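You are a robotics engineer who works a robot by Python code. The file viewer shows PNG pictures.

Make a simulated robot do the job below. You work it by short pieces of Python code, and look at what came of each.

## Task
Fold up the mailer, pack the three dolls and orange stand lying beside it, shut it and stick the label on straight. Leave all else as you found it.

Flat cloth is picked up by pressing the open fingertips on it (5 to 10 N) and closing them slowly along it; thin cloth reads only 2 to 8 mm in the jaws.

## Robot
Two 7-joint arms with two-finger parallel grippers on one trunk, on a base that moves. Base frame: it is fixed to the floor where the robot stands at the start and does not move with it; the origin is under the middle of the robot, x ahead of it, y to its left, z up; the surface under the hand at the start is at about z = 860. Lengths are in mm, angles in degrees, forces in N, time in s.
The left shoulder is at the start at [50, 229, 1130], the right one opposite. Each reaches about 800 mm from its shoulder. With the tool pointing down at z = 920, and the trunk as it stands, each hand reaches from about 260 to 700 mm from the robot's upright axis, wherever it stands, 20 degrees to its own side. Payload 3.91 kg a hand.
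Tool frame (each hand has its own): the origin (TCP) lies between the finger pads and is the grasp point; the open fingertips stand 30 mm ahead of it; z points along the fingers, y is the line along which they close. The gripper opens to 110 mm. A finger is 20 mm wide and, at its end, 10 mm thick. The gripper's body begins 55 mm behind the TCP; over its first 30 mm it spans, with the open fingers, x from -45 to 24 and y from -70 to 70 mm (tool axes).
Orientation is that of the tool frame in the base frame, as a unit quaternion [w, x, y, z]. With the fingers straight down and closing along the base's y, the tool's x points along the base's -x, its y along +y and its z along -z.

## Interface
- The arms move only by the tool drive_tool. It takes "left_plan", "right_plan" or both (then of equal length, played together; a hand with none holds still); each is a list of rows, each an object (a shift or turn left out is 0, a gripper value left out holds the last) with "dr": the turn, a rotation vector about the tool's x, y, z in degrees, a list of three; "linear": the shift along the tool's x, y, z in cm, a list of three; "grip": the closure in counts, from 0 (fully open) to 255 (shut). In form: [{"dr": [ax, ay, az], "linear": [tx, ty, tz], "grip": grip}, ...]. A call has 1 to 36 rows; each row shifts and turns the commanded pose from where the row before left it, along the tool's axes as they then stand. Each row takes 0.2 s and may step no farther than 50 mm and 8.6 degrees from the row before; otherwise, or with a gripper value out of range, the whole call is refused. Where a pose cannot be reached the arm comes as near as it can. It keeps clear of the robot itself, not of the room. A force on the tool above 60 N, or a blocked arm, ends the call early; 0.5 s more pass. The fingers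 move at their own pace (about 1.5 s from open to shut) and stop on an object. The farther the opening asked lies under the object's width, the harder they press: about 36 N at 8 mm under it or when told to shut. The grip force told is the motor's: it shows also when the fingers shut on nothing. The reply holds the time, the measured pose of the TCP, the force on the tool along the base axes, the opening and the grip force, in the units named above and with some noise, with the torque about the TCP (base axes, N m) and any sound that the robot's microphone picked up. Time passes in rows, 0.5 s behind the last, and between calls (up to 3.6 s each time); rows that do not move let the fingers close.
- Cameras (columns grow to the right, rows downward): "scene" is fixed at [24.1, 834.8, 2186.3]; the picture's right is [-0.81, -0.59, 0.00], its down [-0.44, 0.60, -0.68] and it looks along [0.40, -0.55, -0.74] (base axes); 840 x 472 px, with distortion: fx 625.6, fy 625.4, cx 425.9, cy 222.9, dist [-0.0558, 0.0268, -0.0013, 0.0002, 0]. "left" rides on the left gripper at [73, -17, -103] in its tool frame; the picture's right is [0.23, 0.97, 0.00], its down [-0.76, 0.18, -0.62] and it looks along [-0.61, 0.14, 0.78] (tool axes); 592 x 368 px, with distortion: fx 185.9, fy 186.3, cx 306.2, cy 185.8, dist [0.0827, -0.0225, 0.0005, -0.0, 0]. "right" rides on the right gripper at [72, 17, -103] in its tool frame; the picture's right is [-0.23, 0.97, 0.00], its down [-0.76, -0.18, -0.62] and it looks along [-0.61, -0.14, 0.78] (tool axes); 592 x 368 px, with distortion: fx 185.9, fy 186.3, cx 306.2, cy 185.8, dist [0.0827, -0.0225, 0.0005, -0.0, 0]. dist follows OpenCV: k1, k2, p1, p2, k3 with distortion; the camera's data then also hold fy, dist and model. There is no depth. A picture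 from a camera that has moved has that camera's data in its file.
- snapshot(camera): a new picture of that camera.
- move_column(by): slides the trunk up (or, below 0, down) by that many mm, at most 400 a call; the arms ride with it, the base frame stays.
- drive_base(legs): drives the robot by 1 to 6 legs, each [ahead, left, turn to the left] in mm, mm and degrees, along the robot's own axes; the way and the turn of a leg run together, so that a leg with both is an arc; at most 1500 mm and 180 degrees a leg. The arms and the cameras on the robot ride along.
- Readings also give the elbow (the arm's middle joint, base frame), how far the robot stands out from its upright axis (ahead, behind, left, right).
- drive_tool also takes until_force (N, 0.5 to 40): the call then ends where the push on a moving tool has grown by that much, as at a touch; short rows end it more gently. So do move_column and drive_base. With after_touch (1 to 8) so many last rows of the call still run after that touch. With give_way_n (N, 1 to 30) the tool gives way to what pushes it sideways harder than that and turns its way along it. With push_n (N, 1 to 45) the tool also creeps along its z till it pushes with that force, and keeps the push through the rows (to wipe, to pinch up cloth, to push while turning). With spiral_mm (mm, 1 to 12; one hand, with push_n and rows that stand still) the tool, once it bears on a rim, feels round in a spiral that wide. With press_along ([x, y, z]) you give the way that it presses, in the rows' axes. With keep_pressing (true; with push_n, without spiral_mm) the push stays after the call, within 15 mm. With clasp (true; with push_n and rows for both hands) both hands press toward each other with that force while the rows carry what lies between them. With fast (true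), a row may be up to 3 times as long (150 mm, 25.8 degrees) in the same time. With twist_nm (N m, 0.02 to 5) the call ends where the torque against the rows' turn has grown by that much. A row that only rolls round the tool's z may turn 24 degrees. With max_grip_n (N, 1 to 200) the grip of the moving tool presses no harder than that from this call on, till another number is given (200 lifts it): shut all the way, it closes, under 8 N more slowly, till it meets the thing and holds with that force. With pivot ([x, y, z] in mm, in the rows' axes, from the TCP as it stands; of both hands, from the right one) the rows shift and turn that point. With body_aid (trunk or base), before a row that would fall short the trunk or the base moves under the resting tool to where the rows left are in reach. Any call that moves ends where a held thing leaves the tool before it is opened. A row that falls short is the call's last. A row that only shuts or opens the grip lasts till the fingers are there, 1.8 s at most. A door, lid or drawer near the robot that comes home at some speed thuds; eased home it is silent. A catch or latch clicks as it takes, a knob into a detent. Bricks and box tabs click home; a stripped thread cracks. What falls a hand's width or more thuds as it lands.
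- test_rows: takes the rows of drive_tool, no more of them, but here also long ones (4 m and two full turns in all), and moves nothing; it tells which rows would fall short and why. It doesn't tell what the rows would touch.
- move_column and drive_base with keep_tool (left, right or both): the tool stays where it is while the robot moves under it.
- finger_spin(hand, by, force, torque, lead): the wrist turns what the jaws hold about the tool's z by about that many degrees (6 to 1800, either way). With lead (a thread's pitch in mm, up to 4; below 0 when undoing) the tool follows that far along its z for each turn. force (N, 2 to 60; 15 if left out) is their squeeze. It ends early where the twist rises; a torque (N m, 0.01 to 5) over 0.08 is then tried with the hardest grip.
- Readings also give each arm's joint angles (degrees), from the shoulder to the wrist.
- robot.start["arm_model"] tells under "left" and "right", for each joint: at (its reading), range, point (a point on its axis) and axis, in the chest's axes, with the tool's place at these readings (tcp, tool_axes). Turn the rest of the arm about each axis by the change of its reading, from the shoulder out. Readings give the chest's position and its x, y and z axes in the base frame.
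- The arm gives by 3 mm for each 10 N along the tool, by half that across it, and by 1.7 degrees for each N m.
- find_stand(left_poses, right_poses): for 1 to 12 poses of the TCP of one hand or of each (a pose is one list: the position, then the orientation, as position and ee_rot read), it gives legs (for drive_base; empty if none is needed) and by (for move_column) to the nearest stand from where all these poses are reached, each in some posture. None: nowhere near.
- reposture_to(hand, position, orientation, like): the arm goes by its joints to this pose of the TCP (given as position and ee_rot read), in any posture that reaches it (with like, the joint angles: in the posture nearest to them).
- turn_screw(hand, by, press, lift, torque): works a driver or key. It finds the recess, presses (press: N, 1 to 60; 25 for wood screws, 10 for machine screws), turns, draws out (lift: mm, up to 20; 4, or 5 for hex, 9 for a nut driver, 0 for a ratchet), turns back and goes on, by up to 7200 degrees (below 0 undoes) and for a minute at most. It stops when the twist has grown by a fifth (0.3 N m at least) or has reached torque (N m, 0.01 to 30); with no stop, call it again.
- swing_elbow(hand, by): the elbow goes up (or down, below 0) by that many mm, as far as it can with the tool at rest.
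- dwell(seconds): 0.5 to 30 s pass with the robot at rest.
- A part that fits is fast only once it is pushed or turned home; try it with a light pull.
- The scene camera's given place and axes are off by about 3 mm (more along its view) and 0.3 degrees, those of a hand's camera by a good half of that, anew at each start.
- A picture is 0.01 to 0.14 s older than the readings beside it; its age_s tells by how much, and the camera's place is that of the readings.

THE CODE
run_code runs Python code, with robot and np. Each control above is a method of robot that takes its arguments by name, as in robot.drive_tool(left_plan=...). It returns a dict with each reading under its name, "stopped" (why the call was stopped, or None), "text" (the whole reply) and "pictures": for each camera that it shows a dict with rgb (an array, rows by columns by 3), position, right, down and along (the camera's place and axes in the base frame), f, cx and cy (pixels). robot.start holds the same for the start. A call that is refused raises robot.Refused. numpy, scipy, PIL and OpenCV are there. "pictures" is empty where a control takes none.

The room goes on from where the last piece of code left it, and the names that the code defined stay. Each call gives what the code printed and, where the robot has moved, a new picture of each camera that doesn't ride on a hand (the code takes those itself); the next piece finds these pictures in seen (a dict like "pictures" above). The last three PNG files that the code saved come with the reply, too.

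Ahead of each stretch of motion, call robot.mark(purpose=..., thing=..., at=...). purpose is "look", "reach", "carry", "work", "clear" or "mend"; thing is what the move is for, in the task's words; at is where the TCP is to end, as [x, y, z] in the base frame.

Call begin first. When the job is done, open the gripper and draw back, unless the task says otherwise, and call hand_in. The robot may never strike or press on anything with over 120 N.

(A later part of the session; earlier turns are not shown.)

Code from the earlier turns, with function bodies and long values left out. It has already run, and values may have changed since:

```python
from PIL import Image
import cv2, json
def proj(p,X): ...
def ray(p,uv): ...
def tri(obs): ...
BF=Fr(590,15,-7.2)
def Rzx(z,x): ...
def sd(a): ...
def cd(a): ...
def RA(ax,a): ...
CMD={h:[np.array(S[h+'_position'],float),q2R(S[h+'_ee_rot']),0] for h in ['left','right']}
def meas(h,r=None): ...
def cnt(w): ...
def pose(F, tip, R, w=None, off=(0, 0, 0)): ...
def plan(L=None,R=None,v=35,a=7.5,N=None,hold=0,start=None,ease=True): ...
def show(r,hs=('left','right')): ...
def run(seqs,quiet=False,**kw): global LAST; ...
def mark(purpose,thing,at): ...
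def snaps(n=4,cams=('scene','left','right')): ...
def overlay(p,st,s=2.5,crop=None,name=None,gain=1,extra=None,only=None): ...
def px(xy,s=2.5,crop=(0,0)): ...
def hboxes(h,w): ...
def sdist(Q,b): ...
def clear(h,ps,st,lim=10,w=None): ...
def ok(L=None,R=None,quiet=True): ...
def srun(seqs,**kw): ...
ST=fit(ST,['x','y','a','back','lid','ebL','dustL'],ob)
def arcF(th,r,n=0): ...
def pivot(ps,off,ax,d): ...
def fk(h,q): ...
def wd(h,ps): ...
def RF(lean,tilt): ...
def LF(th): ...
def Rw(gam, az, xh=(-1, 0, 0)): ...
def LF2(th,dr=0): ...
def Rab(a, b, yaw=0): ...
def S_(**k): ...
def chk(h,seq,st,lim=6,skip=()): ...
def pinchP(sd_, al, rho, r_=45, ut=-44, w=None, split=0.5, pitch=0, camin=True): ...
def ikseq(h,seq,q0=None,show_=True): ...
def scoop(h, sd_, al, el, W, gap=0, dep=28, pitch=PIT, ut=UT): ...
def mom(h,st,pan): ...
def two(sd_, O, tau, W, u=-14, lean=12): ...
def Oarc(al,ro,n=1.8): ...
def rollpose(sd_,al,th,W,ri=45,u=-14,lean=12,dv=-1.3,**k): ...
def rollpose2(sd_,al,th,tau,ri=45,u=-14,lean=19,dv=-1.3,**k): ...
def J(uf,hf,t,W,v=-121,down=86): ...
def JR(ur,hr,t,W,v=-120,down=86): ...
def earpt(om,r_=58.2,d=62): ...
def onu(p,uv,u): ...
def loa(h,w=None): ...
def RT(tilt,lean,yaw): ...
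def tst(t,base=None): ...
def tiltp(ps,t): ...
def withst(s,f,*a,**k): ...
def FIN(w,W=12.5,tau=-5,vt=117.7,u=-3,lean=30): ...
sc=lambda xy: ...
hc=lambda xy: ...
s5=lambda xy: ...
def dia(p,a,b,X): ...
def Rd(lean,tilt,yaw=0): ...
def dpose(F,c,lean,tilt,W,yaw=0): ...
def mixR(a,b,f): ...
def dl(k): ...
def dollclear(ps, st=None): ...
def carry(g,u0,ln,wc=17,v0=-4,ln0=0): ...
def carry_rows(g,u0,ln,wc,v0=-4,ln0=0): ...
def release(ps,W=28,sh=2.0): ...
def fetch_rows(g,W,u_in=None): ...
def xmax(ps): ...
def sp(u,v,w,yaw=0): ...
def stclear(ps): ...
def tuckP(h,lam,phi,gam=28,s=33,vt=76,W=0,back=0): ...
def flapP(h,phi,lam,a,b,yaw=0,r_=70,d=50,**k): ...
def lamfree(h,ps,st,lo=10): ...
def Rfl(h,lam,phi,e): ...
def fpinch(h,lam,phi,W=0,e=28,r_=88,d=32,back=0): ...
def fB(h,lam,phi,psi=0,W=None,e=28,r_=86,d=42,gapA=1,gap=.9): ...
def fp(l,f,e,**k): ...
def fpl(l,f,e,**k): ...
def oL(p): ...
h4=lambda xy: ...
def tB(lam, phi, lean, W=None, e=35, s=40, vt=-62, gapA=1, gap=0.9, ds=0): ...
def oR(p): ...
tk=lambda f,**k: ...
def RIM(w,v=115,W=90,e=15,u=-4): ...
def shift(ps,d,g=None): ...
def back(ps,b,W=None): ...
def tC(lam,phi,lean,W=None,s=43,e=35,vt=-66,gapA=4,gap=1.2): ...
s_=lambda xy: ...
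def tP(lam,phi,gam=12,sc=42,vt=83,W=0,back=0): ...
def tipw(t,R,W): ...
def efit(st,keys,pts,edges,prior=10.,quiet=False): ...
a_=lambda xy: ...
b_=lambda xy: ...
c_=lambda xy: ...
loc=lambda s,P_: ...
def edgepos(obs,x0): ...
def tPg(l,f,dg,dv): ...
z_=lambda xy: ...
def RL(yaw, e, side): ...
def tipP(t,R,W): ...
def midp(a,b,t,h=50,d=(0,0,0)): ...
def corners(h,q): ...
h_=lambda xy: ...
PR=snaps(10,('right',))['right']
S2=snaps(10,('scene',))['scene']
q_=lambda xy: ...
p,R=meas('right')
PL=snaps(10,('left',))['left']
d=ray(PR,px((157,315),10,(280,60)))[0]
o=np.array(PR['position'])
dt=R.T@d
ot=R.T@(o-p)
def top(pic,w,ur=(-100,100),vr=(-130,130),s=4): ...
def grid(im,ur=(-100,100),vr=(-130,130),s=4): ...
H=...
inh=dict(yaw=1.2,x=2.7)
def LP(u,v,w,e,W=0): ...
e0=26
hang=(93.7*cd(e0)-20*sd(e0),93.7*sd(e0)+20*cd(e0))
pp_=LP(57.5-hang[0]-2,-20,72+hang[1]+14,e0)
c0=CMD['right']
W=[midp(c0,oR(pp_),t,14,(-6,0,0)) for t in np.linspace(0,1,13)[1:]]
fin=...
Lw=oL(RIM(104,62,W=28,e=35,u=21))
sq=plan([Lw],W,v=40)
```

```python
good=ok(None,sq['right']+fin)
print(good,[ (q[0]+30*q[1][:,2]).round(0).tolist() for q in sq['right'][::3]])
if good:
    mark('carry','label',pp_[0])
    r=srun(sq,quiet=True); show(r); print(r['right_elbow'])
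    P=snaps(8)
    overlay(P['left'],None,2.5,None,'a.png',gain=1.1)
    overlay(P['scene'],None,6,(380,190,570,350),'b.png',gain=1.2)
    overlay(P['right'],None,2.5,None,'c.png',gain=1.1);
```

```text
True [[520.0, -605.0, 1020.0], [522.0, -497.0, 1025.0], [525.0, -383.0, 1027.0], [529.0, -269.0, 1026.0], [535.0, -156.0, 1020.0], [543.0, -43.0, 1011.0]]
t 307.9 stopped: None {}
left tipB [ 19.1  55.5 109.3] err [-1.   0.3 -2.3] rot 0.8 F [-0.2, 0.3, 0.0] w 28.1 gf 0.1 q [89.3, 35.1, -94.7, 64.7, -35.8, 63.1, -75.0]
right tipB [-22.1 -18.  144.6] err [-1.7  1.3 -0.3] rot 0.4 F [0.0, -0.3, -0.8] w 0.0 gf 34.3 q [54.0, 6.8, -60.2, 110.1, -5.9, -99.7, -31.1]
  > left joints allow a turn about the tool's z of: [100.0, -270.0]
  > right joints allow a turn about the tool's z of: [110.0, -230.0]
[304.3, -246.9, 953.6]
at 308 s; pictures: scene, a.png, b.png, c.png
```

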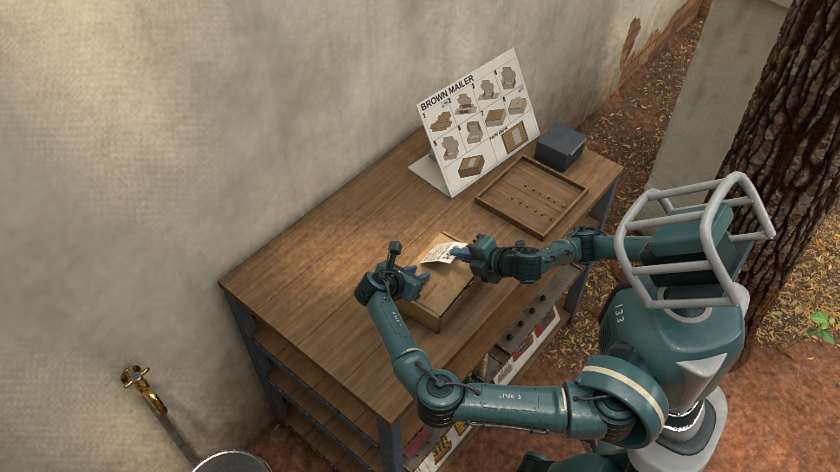

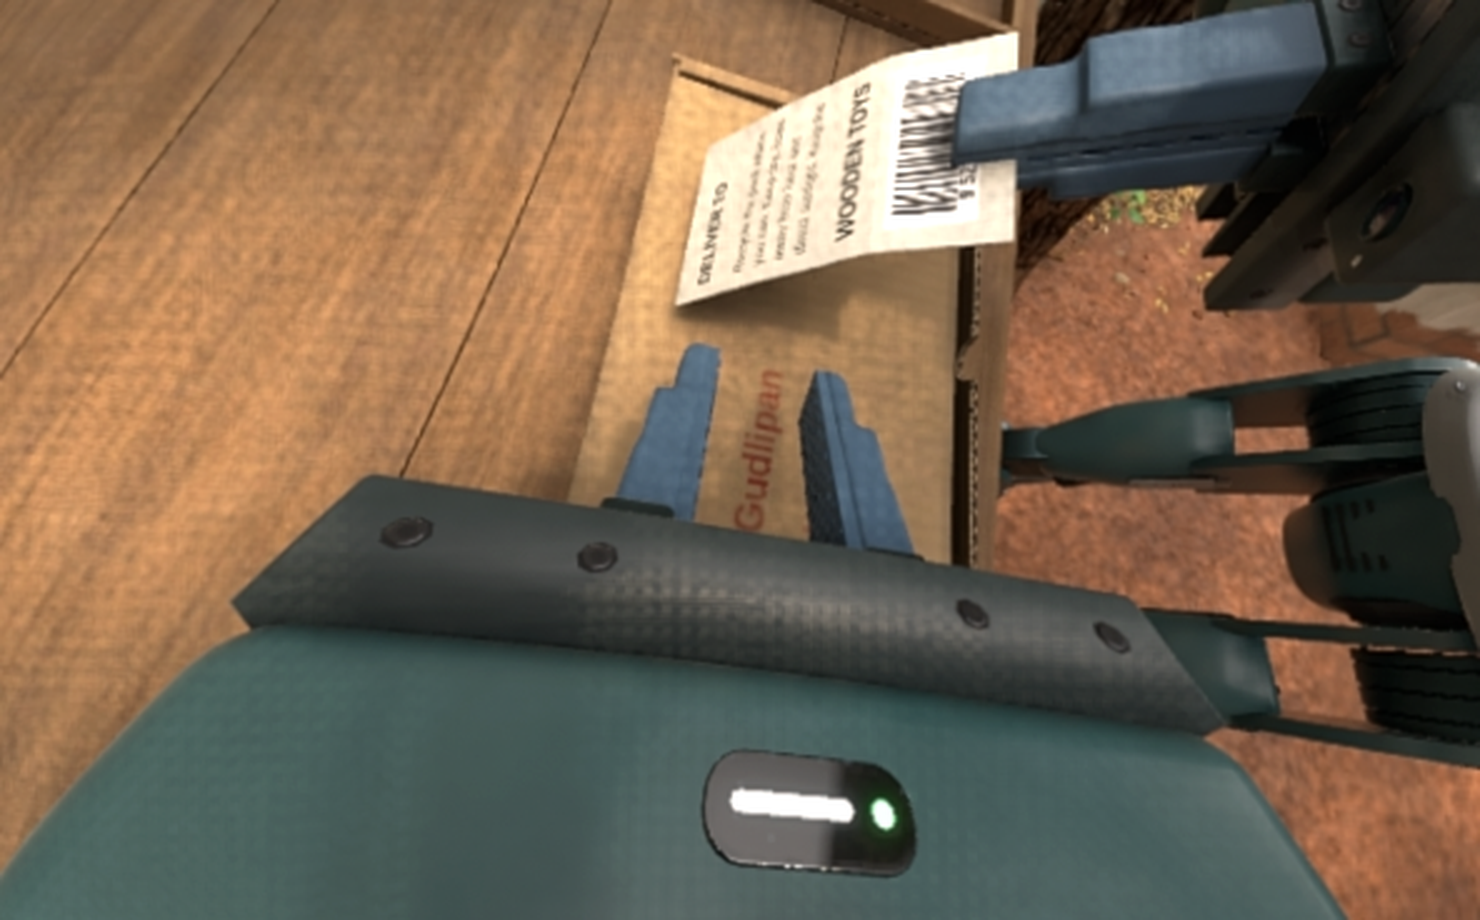

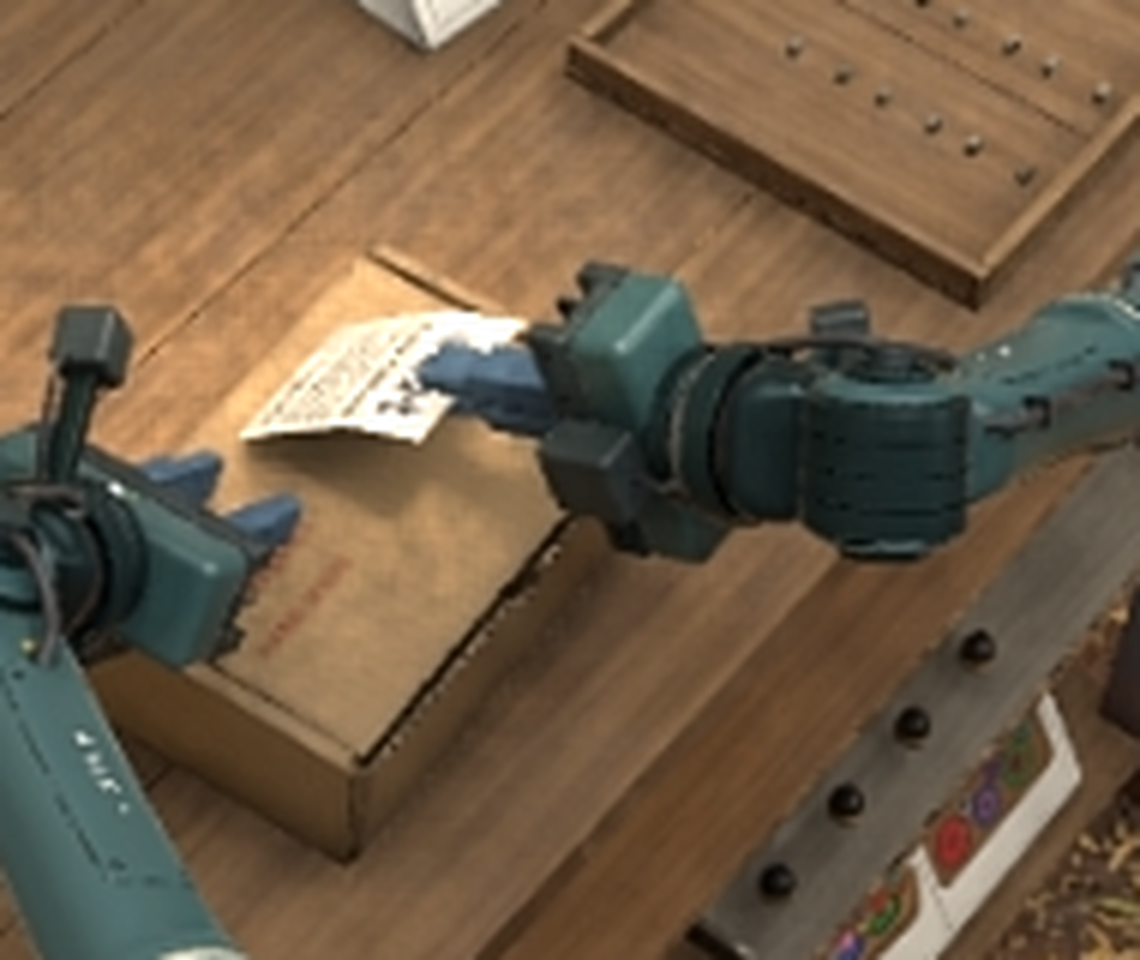

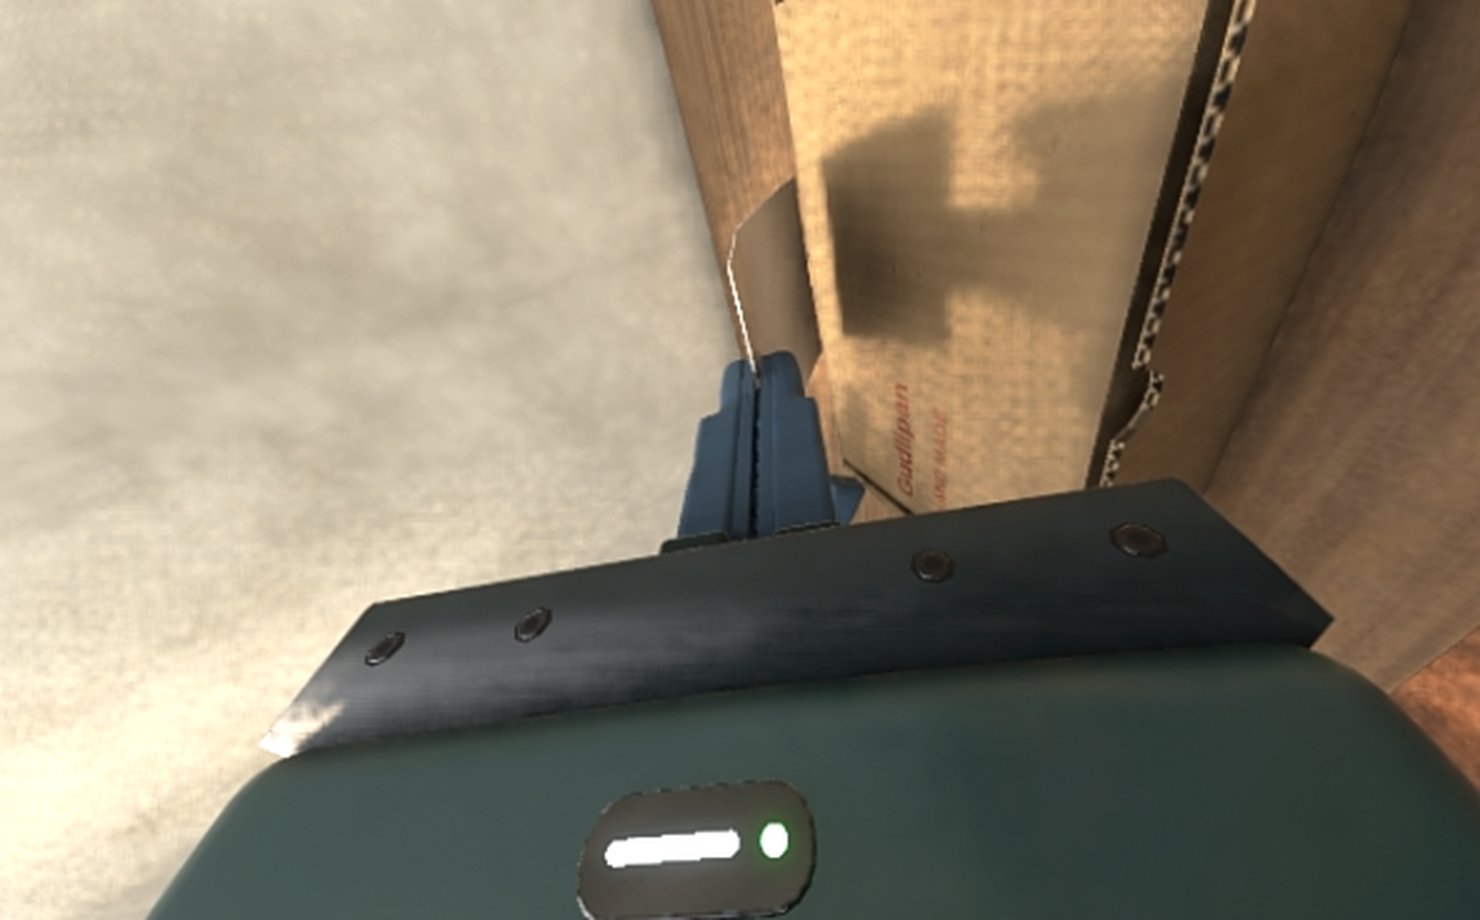

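```python
k_=lambda xy:px(xy,6,(380,190)); L_,R_,S_p=P['left'],P['right'],P['scene']
C={}
for nm,o in (('FL',[(L_,px((677,305))),(R_,px((821,350))),(S_p,k_((240,437)))]),('FR',[(L_,px((709,148))),(R_,px((794,178))),(S_p,k_((335,327)))]),
             ('NR',[(L_,px((1017,32))),(R_,px((731,265))),(S_p,k_((530,322)))]),('NL',[(L_,px((1012,242))),(S_p,k_((420,442)))]),('KR',[(L_,px((893,53))),(R_,px((737,229)))])):
    X,e=tri(o); C[nm]=BF.B(X); print(nm,C[nm].round(1),e)
ang=lambda a,b:round(float(np.degrees(np.arctan2(*(a-b)[1::-1]))),1)
print('left side',ang(C['FL'],C['NL']),'right side',ang(C['FR'],C['NR']),'far edge',ang(C['FL'],C['FR'])-90,'near edge',ang(C['NL'],C['NR'])-90)
print('len',np.linalg.norm(C['KR']-C['NR']),np.linalg.norm(C['KR']-C['FR']))
# lid front edge in left and right cameras
print(edgepos([(L_,(0,0),[px(q) for q in ((959,260),(955,400),(951,555))]),(R_,(0,0),[px(q) for q in ((1205,10),(1150,235),(1090,470))])],[-73,70]))
Image.fromarray(grid(top(L_,71))).save('a.png')
```

```text
FL [54.1 17.  85.9] [array([ 0.9, -1.3]), array([ 0.2, -0.1]), array([-0.6,  0.3])]
FR [ 55.3 -57.8  85.8] [array([-0.4, -0.2]), array([-0.3,  0. ]), array([0.1, 0.2])]
NR [-38.4 -59.2 152. ] [array([ 1.8, -0.4]), array([-0.2, -2.2]), array([-0.5,  0.2])]
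NL [-37.4  17.7 150.3] [array([ 0.1, -0.9]), array([-0.1,  0.2])]
KR [ -3.3 -58.4 136.4] [array([-0. ,  0.8]), array([-0.6, -0.3])]
left side -0.4 right side 0.9 far edge 0.9000000000000057 near edge -0.7999999999999972
len 38.428477708327094 77.43111837336293
(array([-73.5,  66.3]), array([ 0. , -0.3,  0.3,  0.5, -0.5, -0.2]))
at 308 s; pictures: a.png
```

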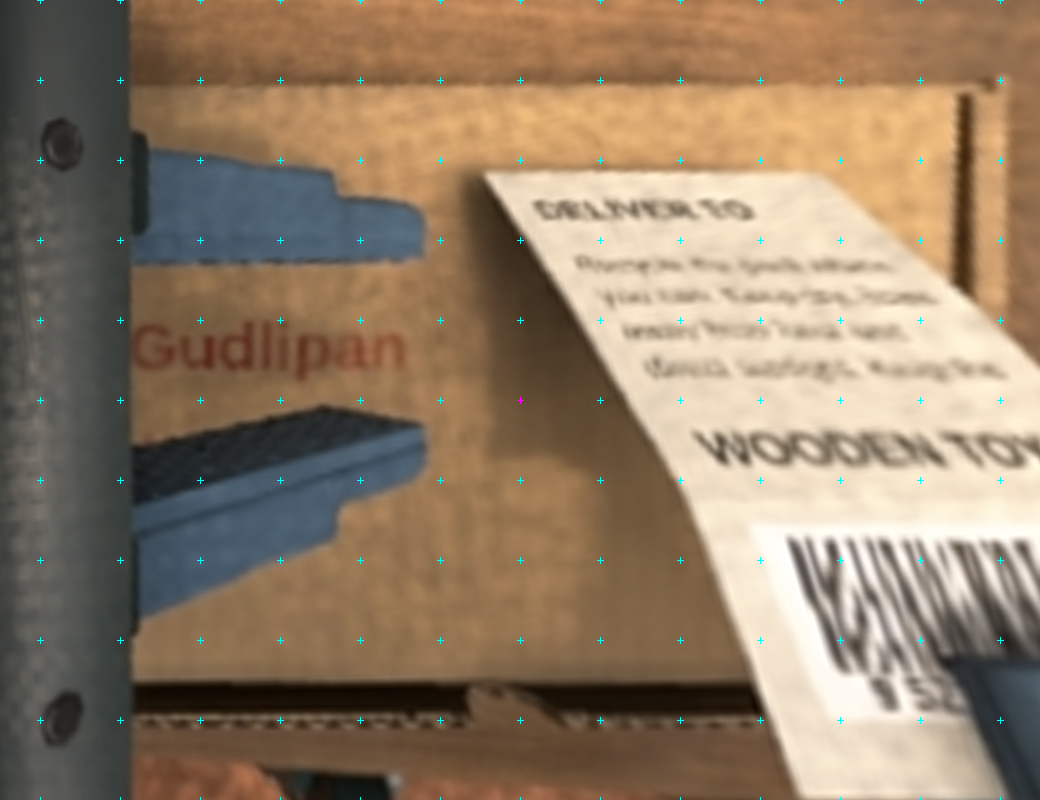

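```python
offR=np.array([.6,-1.7,0.])
arc=[(37.4,96.6),(31,97.0),(25,97.0),(18,96.9),(11,96.3),(5,95.6)]
WR=[oR(LP(-17.8,-20,136,26))]+[oR(LP(59.5-r_*cd(b),-20,71.5+r_*sd(b),26)) for b,r_ in arc]
sR=plan(None,WR,v=9)['right']
def PAT(u,v,dw,W=28,e=35,sl=2.2):
    return pose(BF,(u,v,69.2+.038*u+dw),RA([0,-1,0],sl)@Rzx([0,-cd(e),-sd(e)],[0,0,1]),W,off=(-9.5,0,0))
offL=np.array([0,-1.,.8])
sL=plan([oL(PAT(21,22,26)),oL(PAT(21,-22,15)),oL(PAT(21,-36,7))],None,v=22)['left']
k=len(sR)-2
sq={'right':sR+[sR[-1]]*(len(sL)-2),'left':[CMD['left']]*k+sL}
print(len(sR),len(sL))
print('hands apart',min(min(sdist((corners('left',sL[-1])[a]-sR[-1][0])@sR[-1][1],b).min() for b in hboxes('right',0).values()) for a in hboxes('left',28)))
print([clear('right',sR[-1],ST,lim=12)[:3],clear('left',sL[-1],ST,lim=12)[:3]])
mark('carry','label',WR[-1][0])
r=srun(sq,quiet=True); show(r); print(r['right_elbow'],r['right_ft_torque'],r['left_ft_torque'])
P=snaps(8)
overlay(P['left'],None,2.5,None,'a.png',gain=1.1)
overlay(P['scene'],None,6,(380,190,570,350),'b.png',gain=1.2)
overlay(P['right'],None,2.5,None,'c.png',gain=1.1);
```

```text
10 7
hands apart 21.61249048118253
[[(0.5, 'tip+', 'lid', (268, -25)), (5.1, 'fin+', 'lid', (292, -9)), (8.7, 'tip-', 'lid', (260, -9))], [(5.8, 'tip+', 'lid', (228, -37)), (7.3, 'tip-', 'lid', (192, -37))]]
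t 311.2 stopped: None {}
left tipB [ 20.6 -43.7  83.2] err [ 0.1 -1.3 -2.3] rot 0.9 F [0.1, 0.1, -0.4] w 28.1 gf 0.1 q [86.8, 24.0, -96.0, 63.5, -38.5, 52.4, -72.1]
right tipB [-36.5 -16.9  79.6] err [-1.4  2.  -0.3] rot 0.3 F [-0.1, 0.8, 0.4] w 0.0 gf 34.2 q [46.6, 9.8, -65.9, 110.1, -12.3, -94.4, -25.6]
  > left joints allow a turn about the tool's z of: [110.0, -270.0]
  > right joints allow a turn about the tool's z of: [90.0, -230.0]
[281.1, -264.0, 926.6] [0.02, -0.01, 0.01] [0.0, -0.02, -0.02]
at 311 s; pictures: scene, a.png, b.png, c.png
```

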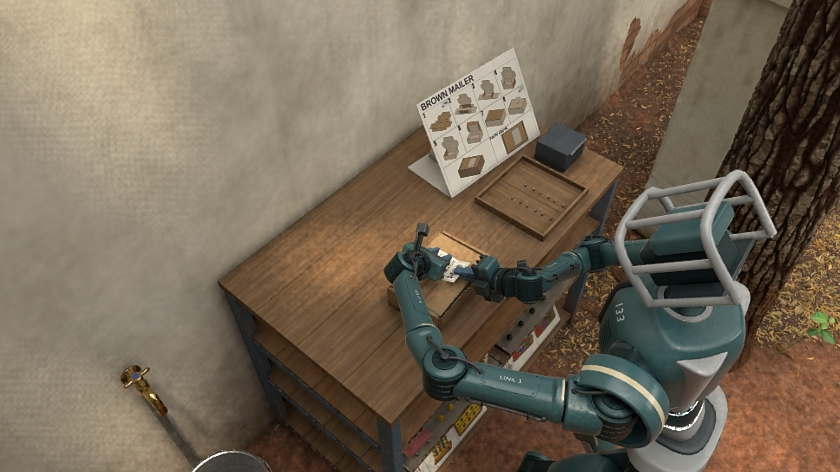

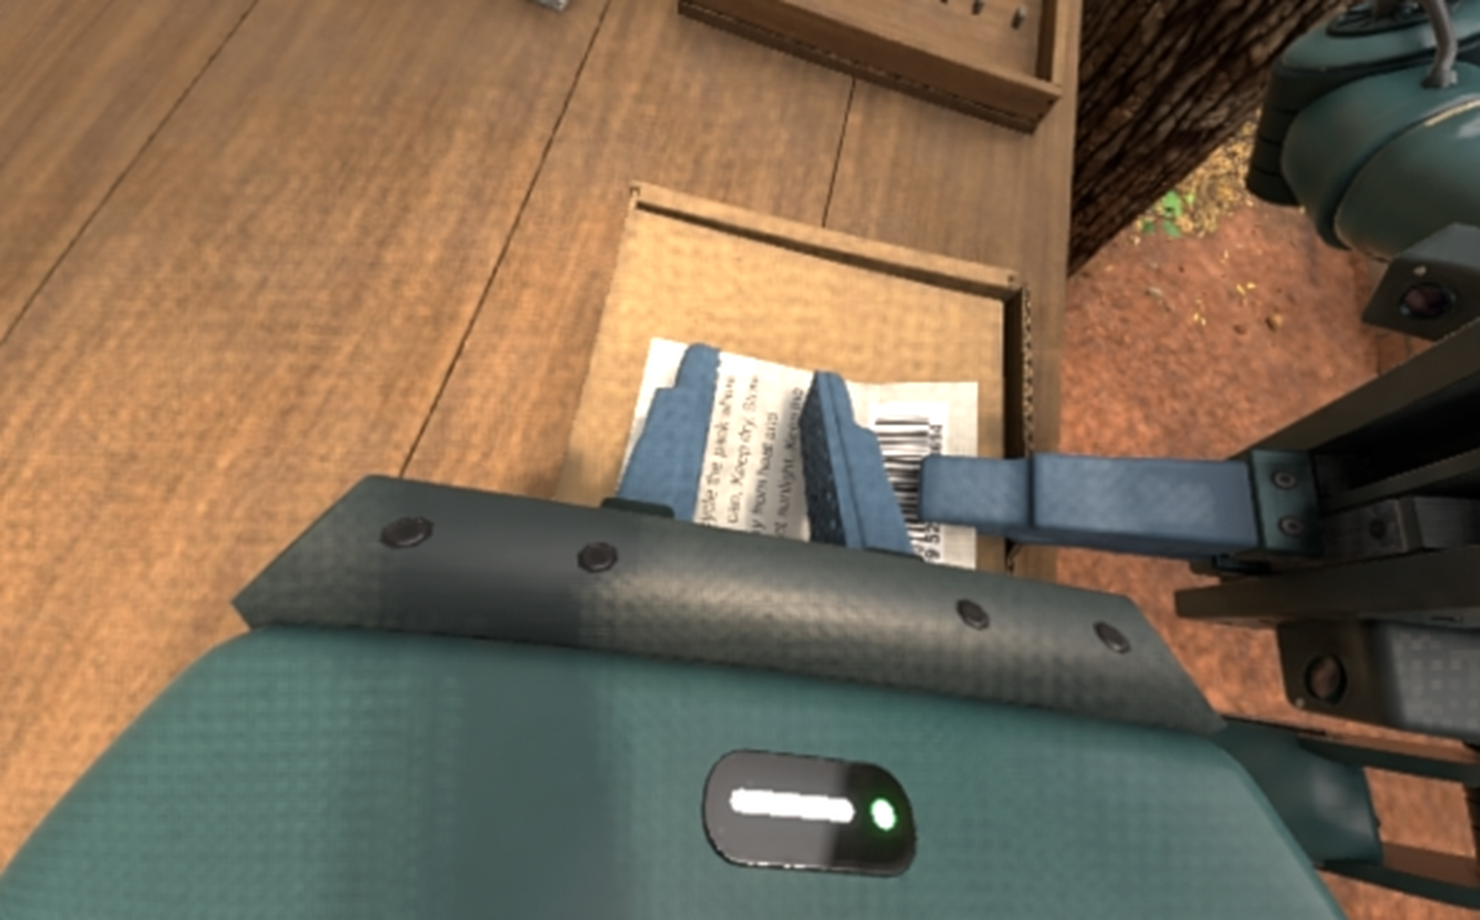

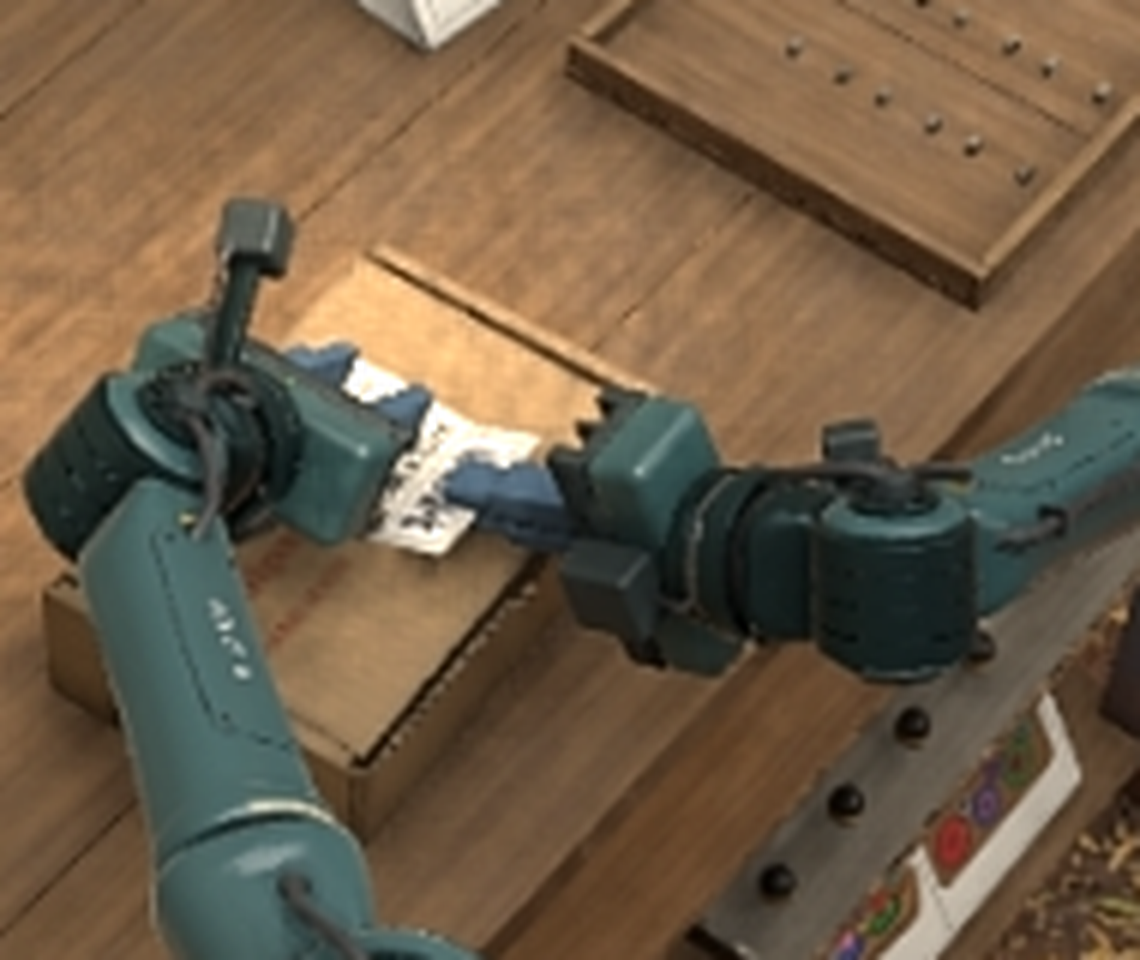

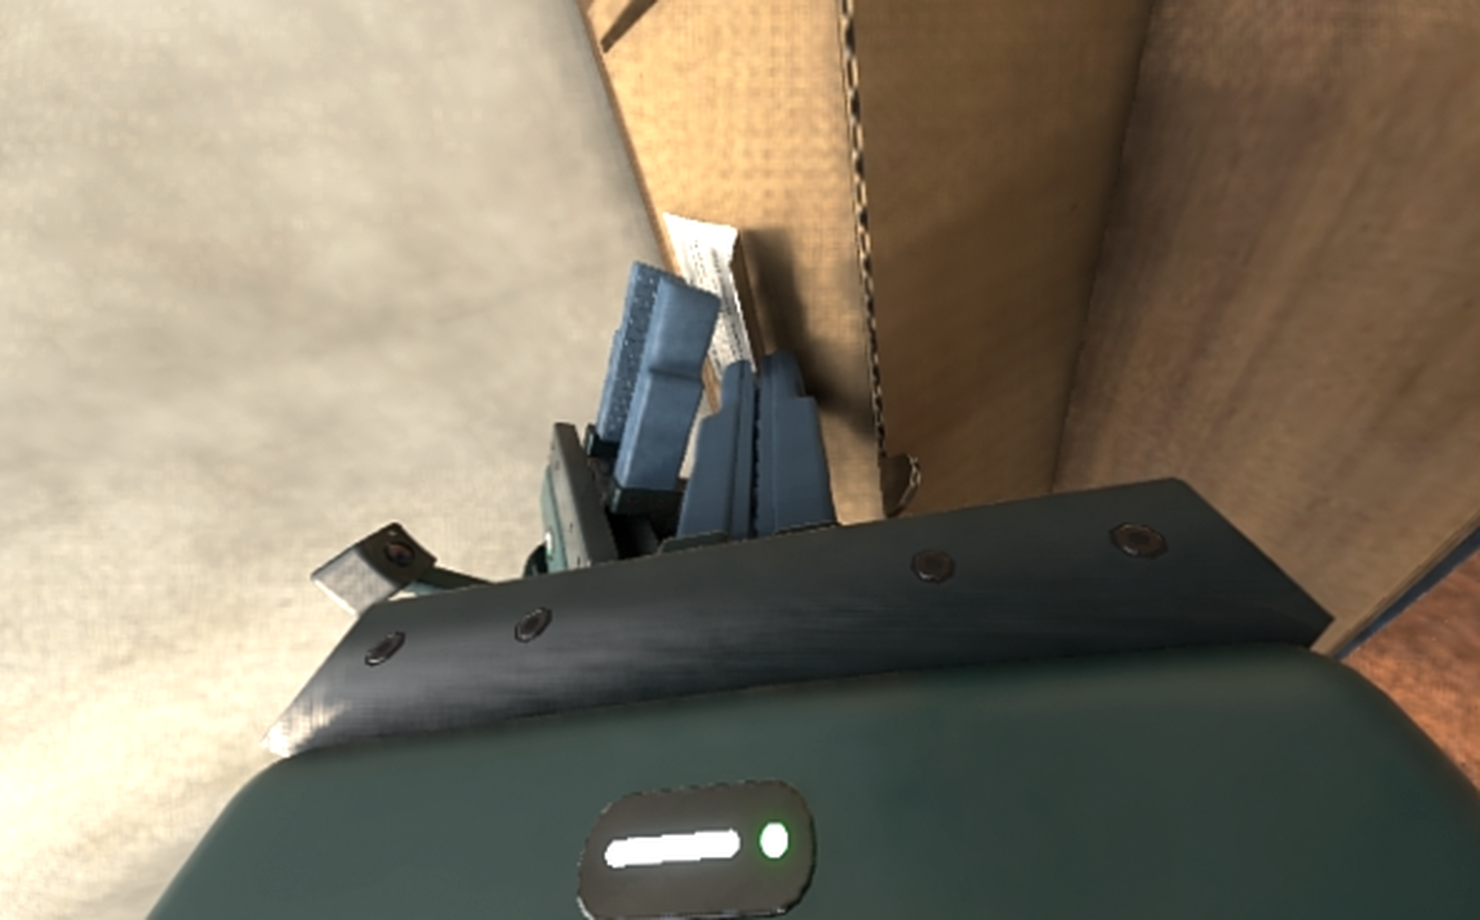

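```python
L_=P['left']
Image.fromarray(grid(top(L_,70.3))).save('a.png')
def onlid(pic,uv):
    o=BF.B(np.array(pic['position'])); d=BF.R.T@ray(pic,uv)[0]
    t=(69.5+.038*o[0]-o[2])/(d[2]-.038*d[0]); return o+t*d
A=[onlid(L_,px(q)) for q in ((653,338),(627,445),(810,371),(760,361))]; print(np.round(A,1))
print('far edge',ang(A[1],A[0])-90,'right side',ang(A[0],A[2]))
B_=[onlid(L_,px(q)) for q in ((634,205),(556,497),(1003,302),(1005,445))]; print(np.round(B_,1),ang(B_[1],B_[0])-90,ang(B_[3],B_[2])-90)
```

```text
[[ 59.2 -57.3  71.7]
 [ 59.6 -17.8  71.8]
 [  2.6 -58.3  69.6]
 [ 21.3 -57.9  70.3]]
far edge -0.5999999999999943 right side 1.0
[[  75.6 -108.    72.4]
 [  76.     2.3   72.4]
 [ -74.7 -107.9   66.7]
 [ -75.5  -45.1   66.6]] -0.20000000000000284 0.7999999999999972
at 311 s; pictures: a.png
```

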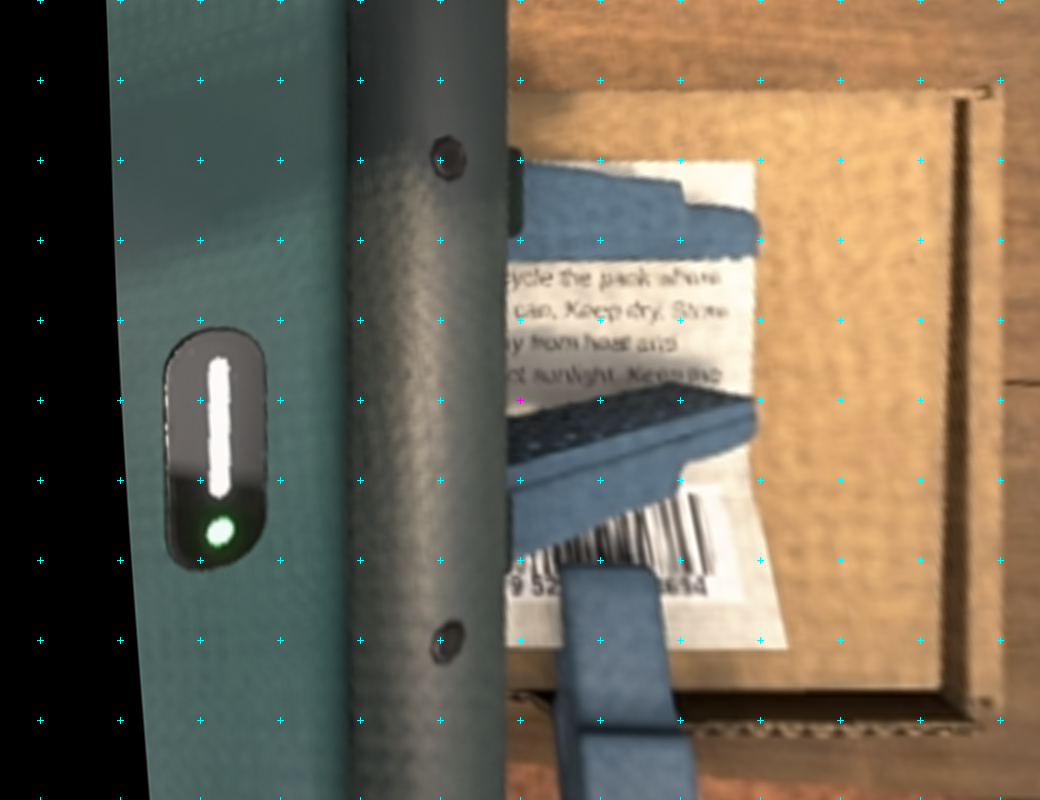

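```python
Ls=[oL(PAT(21,-36,d)) for d in (2,-3,-7,-9,-9,-9)]
mark('work','label',Ls[-1][0])
r=run({'left':Ls},quiet=True); show(r)
F=np.array(r['left_force']); M=np.array(r['left_ft_torque']); p,R=meas('left')
def cop(r,h='left',off=(-9.5,0,30)):
    F=np.array(r[h+'_force']); M=np.array(r[h+'_ft_torque']); p,R=meas(h,r); c=R@np.array(off)/1000
    Mc=M-np.cross(c,F); return round(-Mc[1]/F[2]*1000,1),round(Mc[0]/F[2]*1000,1)
print(F,M,'centre of push off the middle (u,v)',cop(r),BF.B(p+R@[-9.5,0,30]).round(1),r['right_ft_torque'])
```

```text
t 312.4 stopped: None {}
left tipB [ 19.  -43.3  79.4] err [-1.5 -0.6  9.4] rot 1.0 F [-0.5, 0.2, 16.2] w 28.1 gf 0.0 q [85.4, 24.3, -95.1, 63.6, -38.3, 51.5, -73.4]
right tipB [-34.3 -18.7  77.4] err [ 0.9  0.2 -2.4] rot 0.3 F [1.1, 0.0, -4.2] w 0.0 gf 34.5 q [46.5, 9.9, -65.7, 109.9, -12.0, -94.1, -25.5]
  > left joints allow a turn about the tool's z of: [110.0, -280.0]
[-0.5  0.2 16.2] [-0.36  0.04 -0.01] centre of push off the middle (u,v) (np.float64(-2.7), np.float64(-3.1)) [ 19.3 -38.   71.5] [0.14, 0.12, 0.03]
at 312 s; pictures: scene
```

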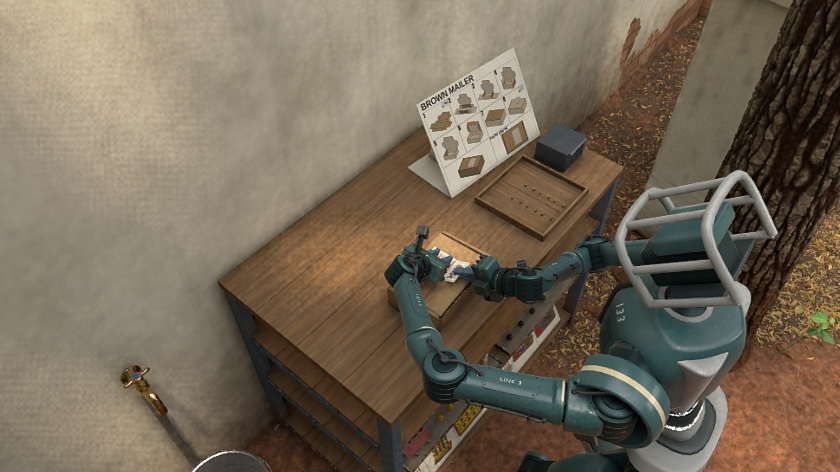

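```python
WR=[oR(LP(-35.2,-20,81.2,26,7)),oR(LP(-34.8,-20,82.3,26,7)),oR(LP(-35,-20,82.5,26,7))]+[oR(LP(u,-20,w,26,7)) for u,w in ((-41,82.5),(-50,82.5),(-60,83.5),(-72,87),(-83,93),(-90,98))]
for q in WR: print(clear('right',[q[0]-offR,q[1],q[2]],ST,lim=6)[:2])
print(ok(None,WR))
mark('clear','label',WR[-1][0])
r=run({'right':WR},quiet=True); show(r); print(cop(r))
P=snaps(8)
overlay(P['left'],None,2.5,None,'a.png',gain=1.1)
overlay(P['scene'],None,6,(380,190,570,350),'b.png',gain=1.2)
overlay(P['right'],None,5,(200,40,400,230),'c.png',gain=1.1);
```

```text
[(-1.2, 'tip+', 'lid', (268, -13)), (3.2, 'fin+', 'lid', (292, -9))]
[(-0.6, 'tip+', 'lid', (268, -9)), (4.3, 'fin+', 'lid', (292, -9))]
[(-0.5, 'tip+', 'lid', (268, -9)), (4.5, 'fin+', 'lid', (292, -9))]
[(0.4, 'tip+', 'lid', (276, -25)), (4.5, 'fin+', 'lid', (298, -5))]
[(-0.1, 'tip+', 'lid', (284, -9))]
[(0.4, 'tip+', 'lid', (292, -9)), (3.8, 'tip+', 'tuck', (298, -26))]
[]
[]
[]
True
t 315.3 stopped: None {}
left tipB [ 18.8 -43.3  79.4] err [-1.7 -0.6  9.4] rot 1.0 F [-1.4, -0.1, 15.6] w 28.1 gf 0.1 q [85.3, 24.3, -95.1, 63.6, -38.3, 51.5, -73.4]
right tipB [-92.2 -17.8  97. ] err [-2.9  1.2 -0.9] rot 0.1 F [-0.2, -0.1, 0.1] w 5.8 gf 0.0 q [44.8, 8.9, -68.0, 120.2, -15.1, -104.7, -26.6]
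  > right joints allow a turn about the tool's z of: [90.0, -230.0]
(np.float64(-0.7), np.float64(3.6))
at 315 s; pictures: scene, a.png, b.png, c.png
```

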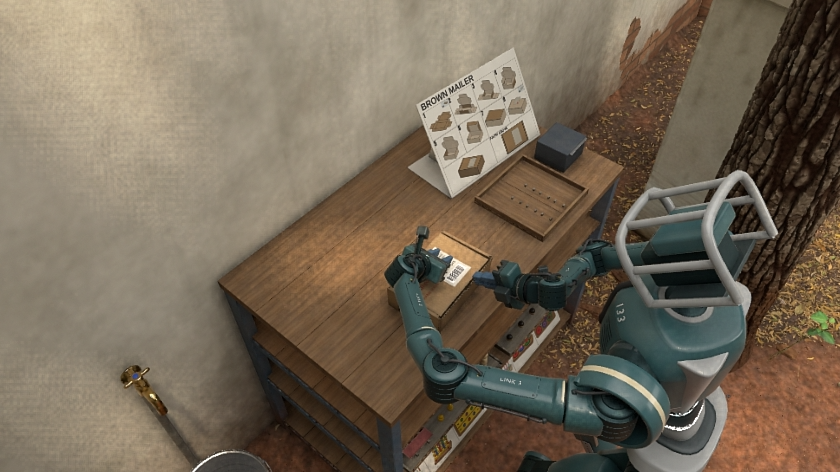

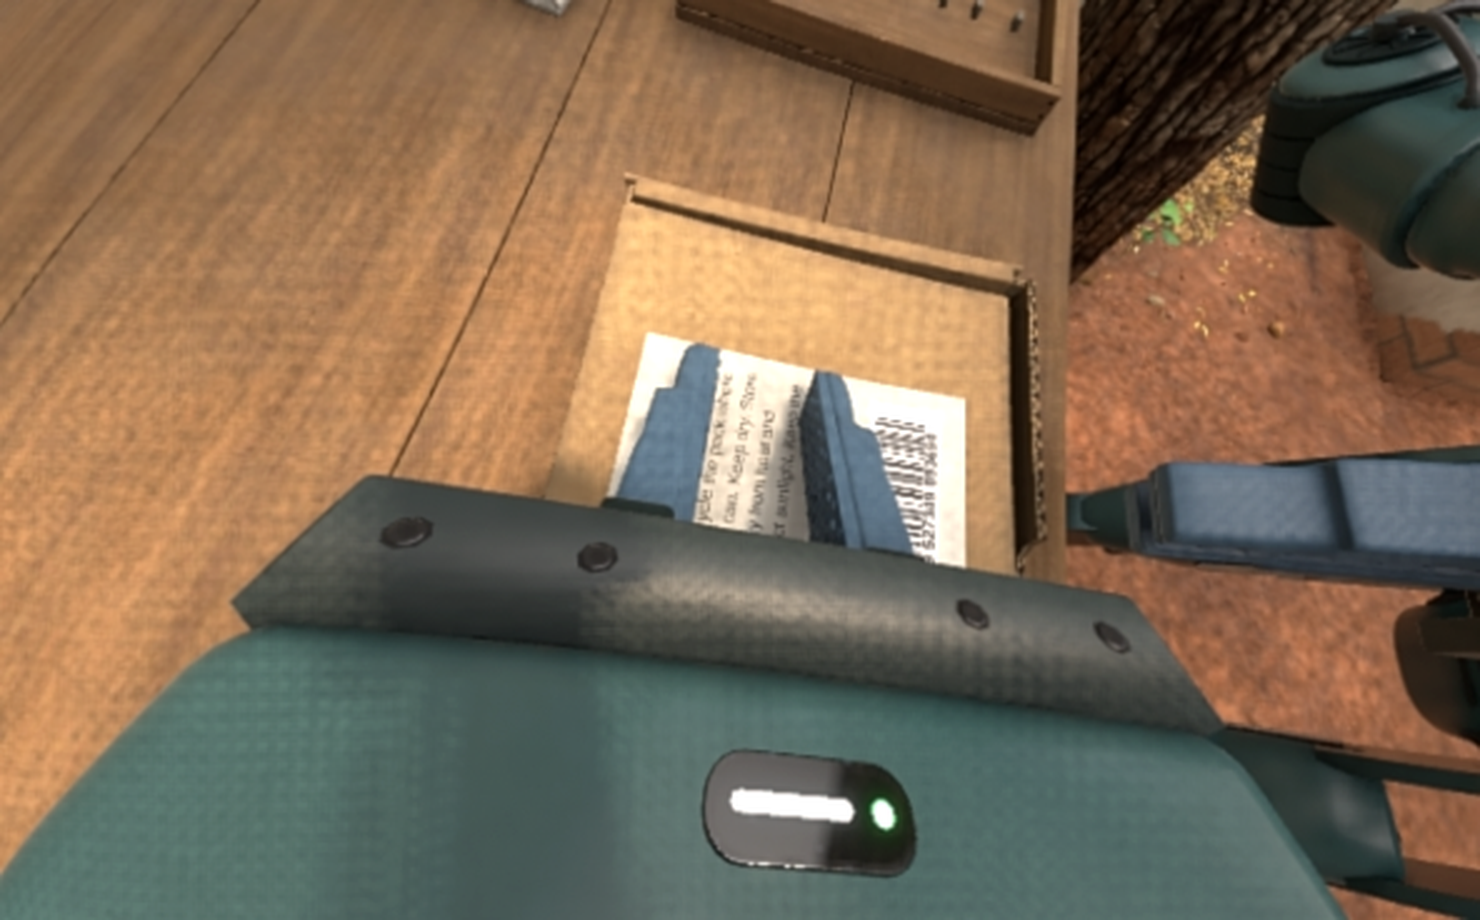

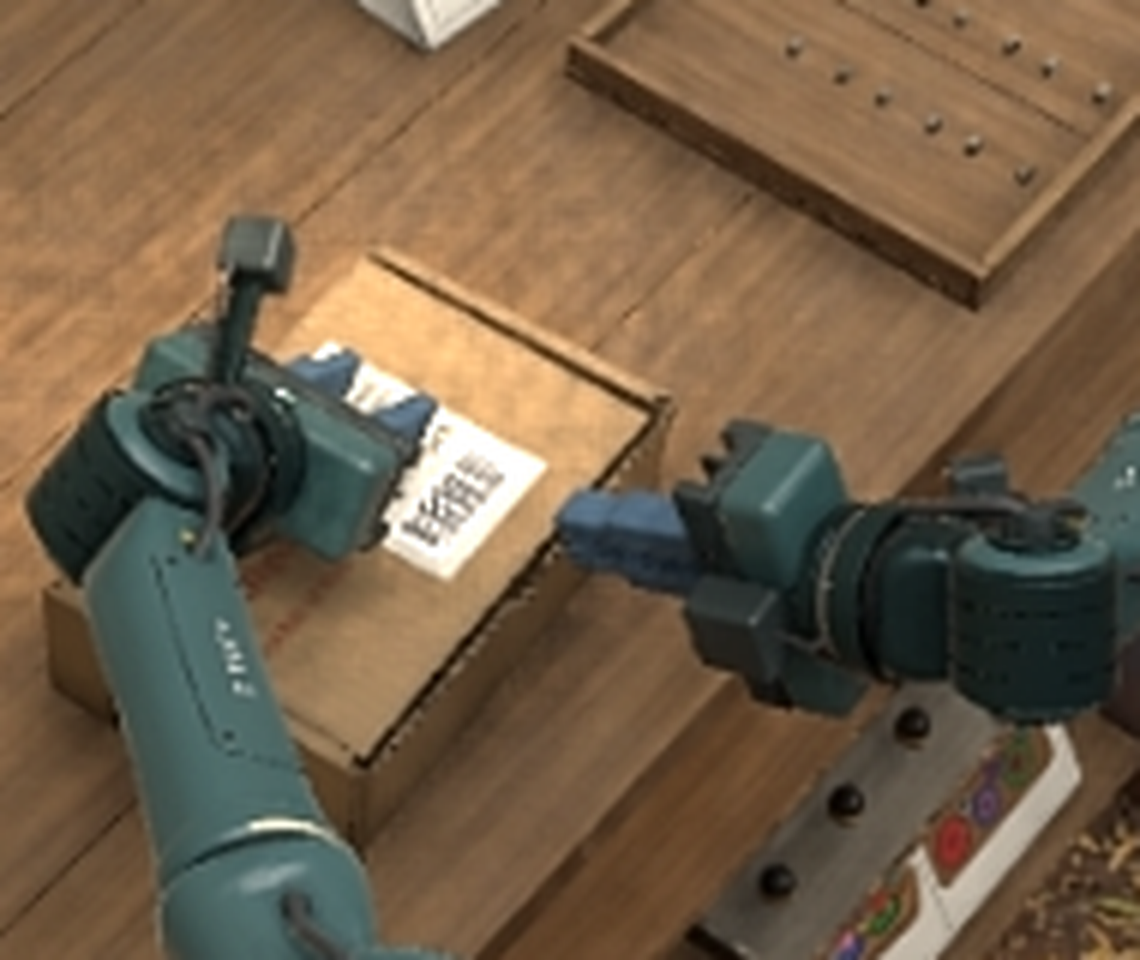

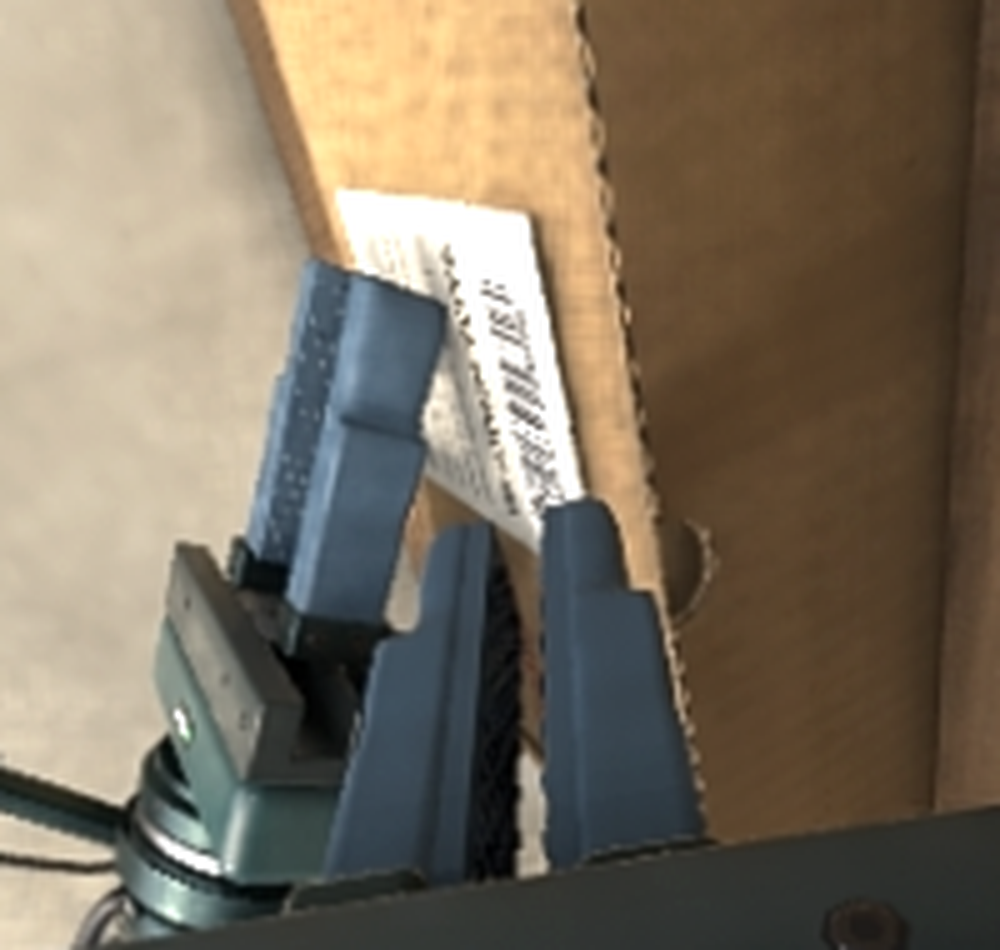

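```python
def pat(a,b):
    (u0,v0),(u1,v1)=a,b; m=lambda t:(u0+(u1-u0)*t,v0+(v1-v0)*t)
    return [oL(PAT(*m(t),d)) for t,d in ((0,-2),(0,5),(.25,9),(.75,9),(1,6),(1,0),(1,-6),(1,-9),(1,-9),(1,-9))]
Rend=tipP((452,-215,1030),RL(12,26,-1),110)
Rmid=tipP((462,-70,992),RL(4,26,-1),40)
sR=plan(None,[Rmid,Rend],N=10)['right']
p1=pat((21,-36),(-19,-36))
print([round(float(min(min(sdist((corners('left',a)[k]-b[0])@b[1],bx).min() for bx in hboxes('right',110*(1-b[2]/255)).values()) for k in hboxes('left',28)))) for a,b in zip(p1,sR)])
print([clear('right',q,ST,lim=8)[:1] for q in sR])
mark('work','label',p1[-1][0])
r=srun({'left':p1,'right':sR},quiet=True); show(r); print(cop(r),r['right_elbow'])
for a,b in (((-19,-36),(-19,-2)),((-19,-2),(21,-2))):
    if r['stopped'] or not 6<r['left_force'][2]<30: break
    p2=pat(a,b); mark('work','label',p2[-1][0])
    r=run({'left':p2},quiet=True); show(r,('left',)); print(cop(r))
P=snaps(6)
overlay(P['left'],None,2.5,None,'a.png',gain=1.1)
overlay(P['scene'],None,6,(380,190,570,350),'b.png',gain=1.2);
```

```text
[54, 69, 87, 99, 111, 134, 159, 184, 206, 217]
[[], [], [], [], [], [], [], [], [], []]
right hand would fall short: row 6, 7, 8, 9, 10 (row 6: joint 4 at its end (1 is at the shoulder); short by 4.0 mm and 0.0 degrees; the last pose is in reach with the trunk moved by -100.0 mm; with body_aid the robot looks for a place from which the rows are in reach)
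Traceback (most recent call last):
  File "code208", line 11, in <module>
    r=srun({'left':p1,'right':sR},quiet=True); show(r); print(cop(r),r['right_elbow'])
  File "code26", line 17, in srun
    assert okseq(seqs),'out of reach'
           ~~~~~^^^^^^
AssertionError: out of reach
at 315 s; pictures: scene
```

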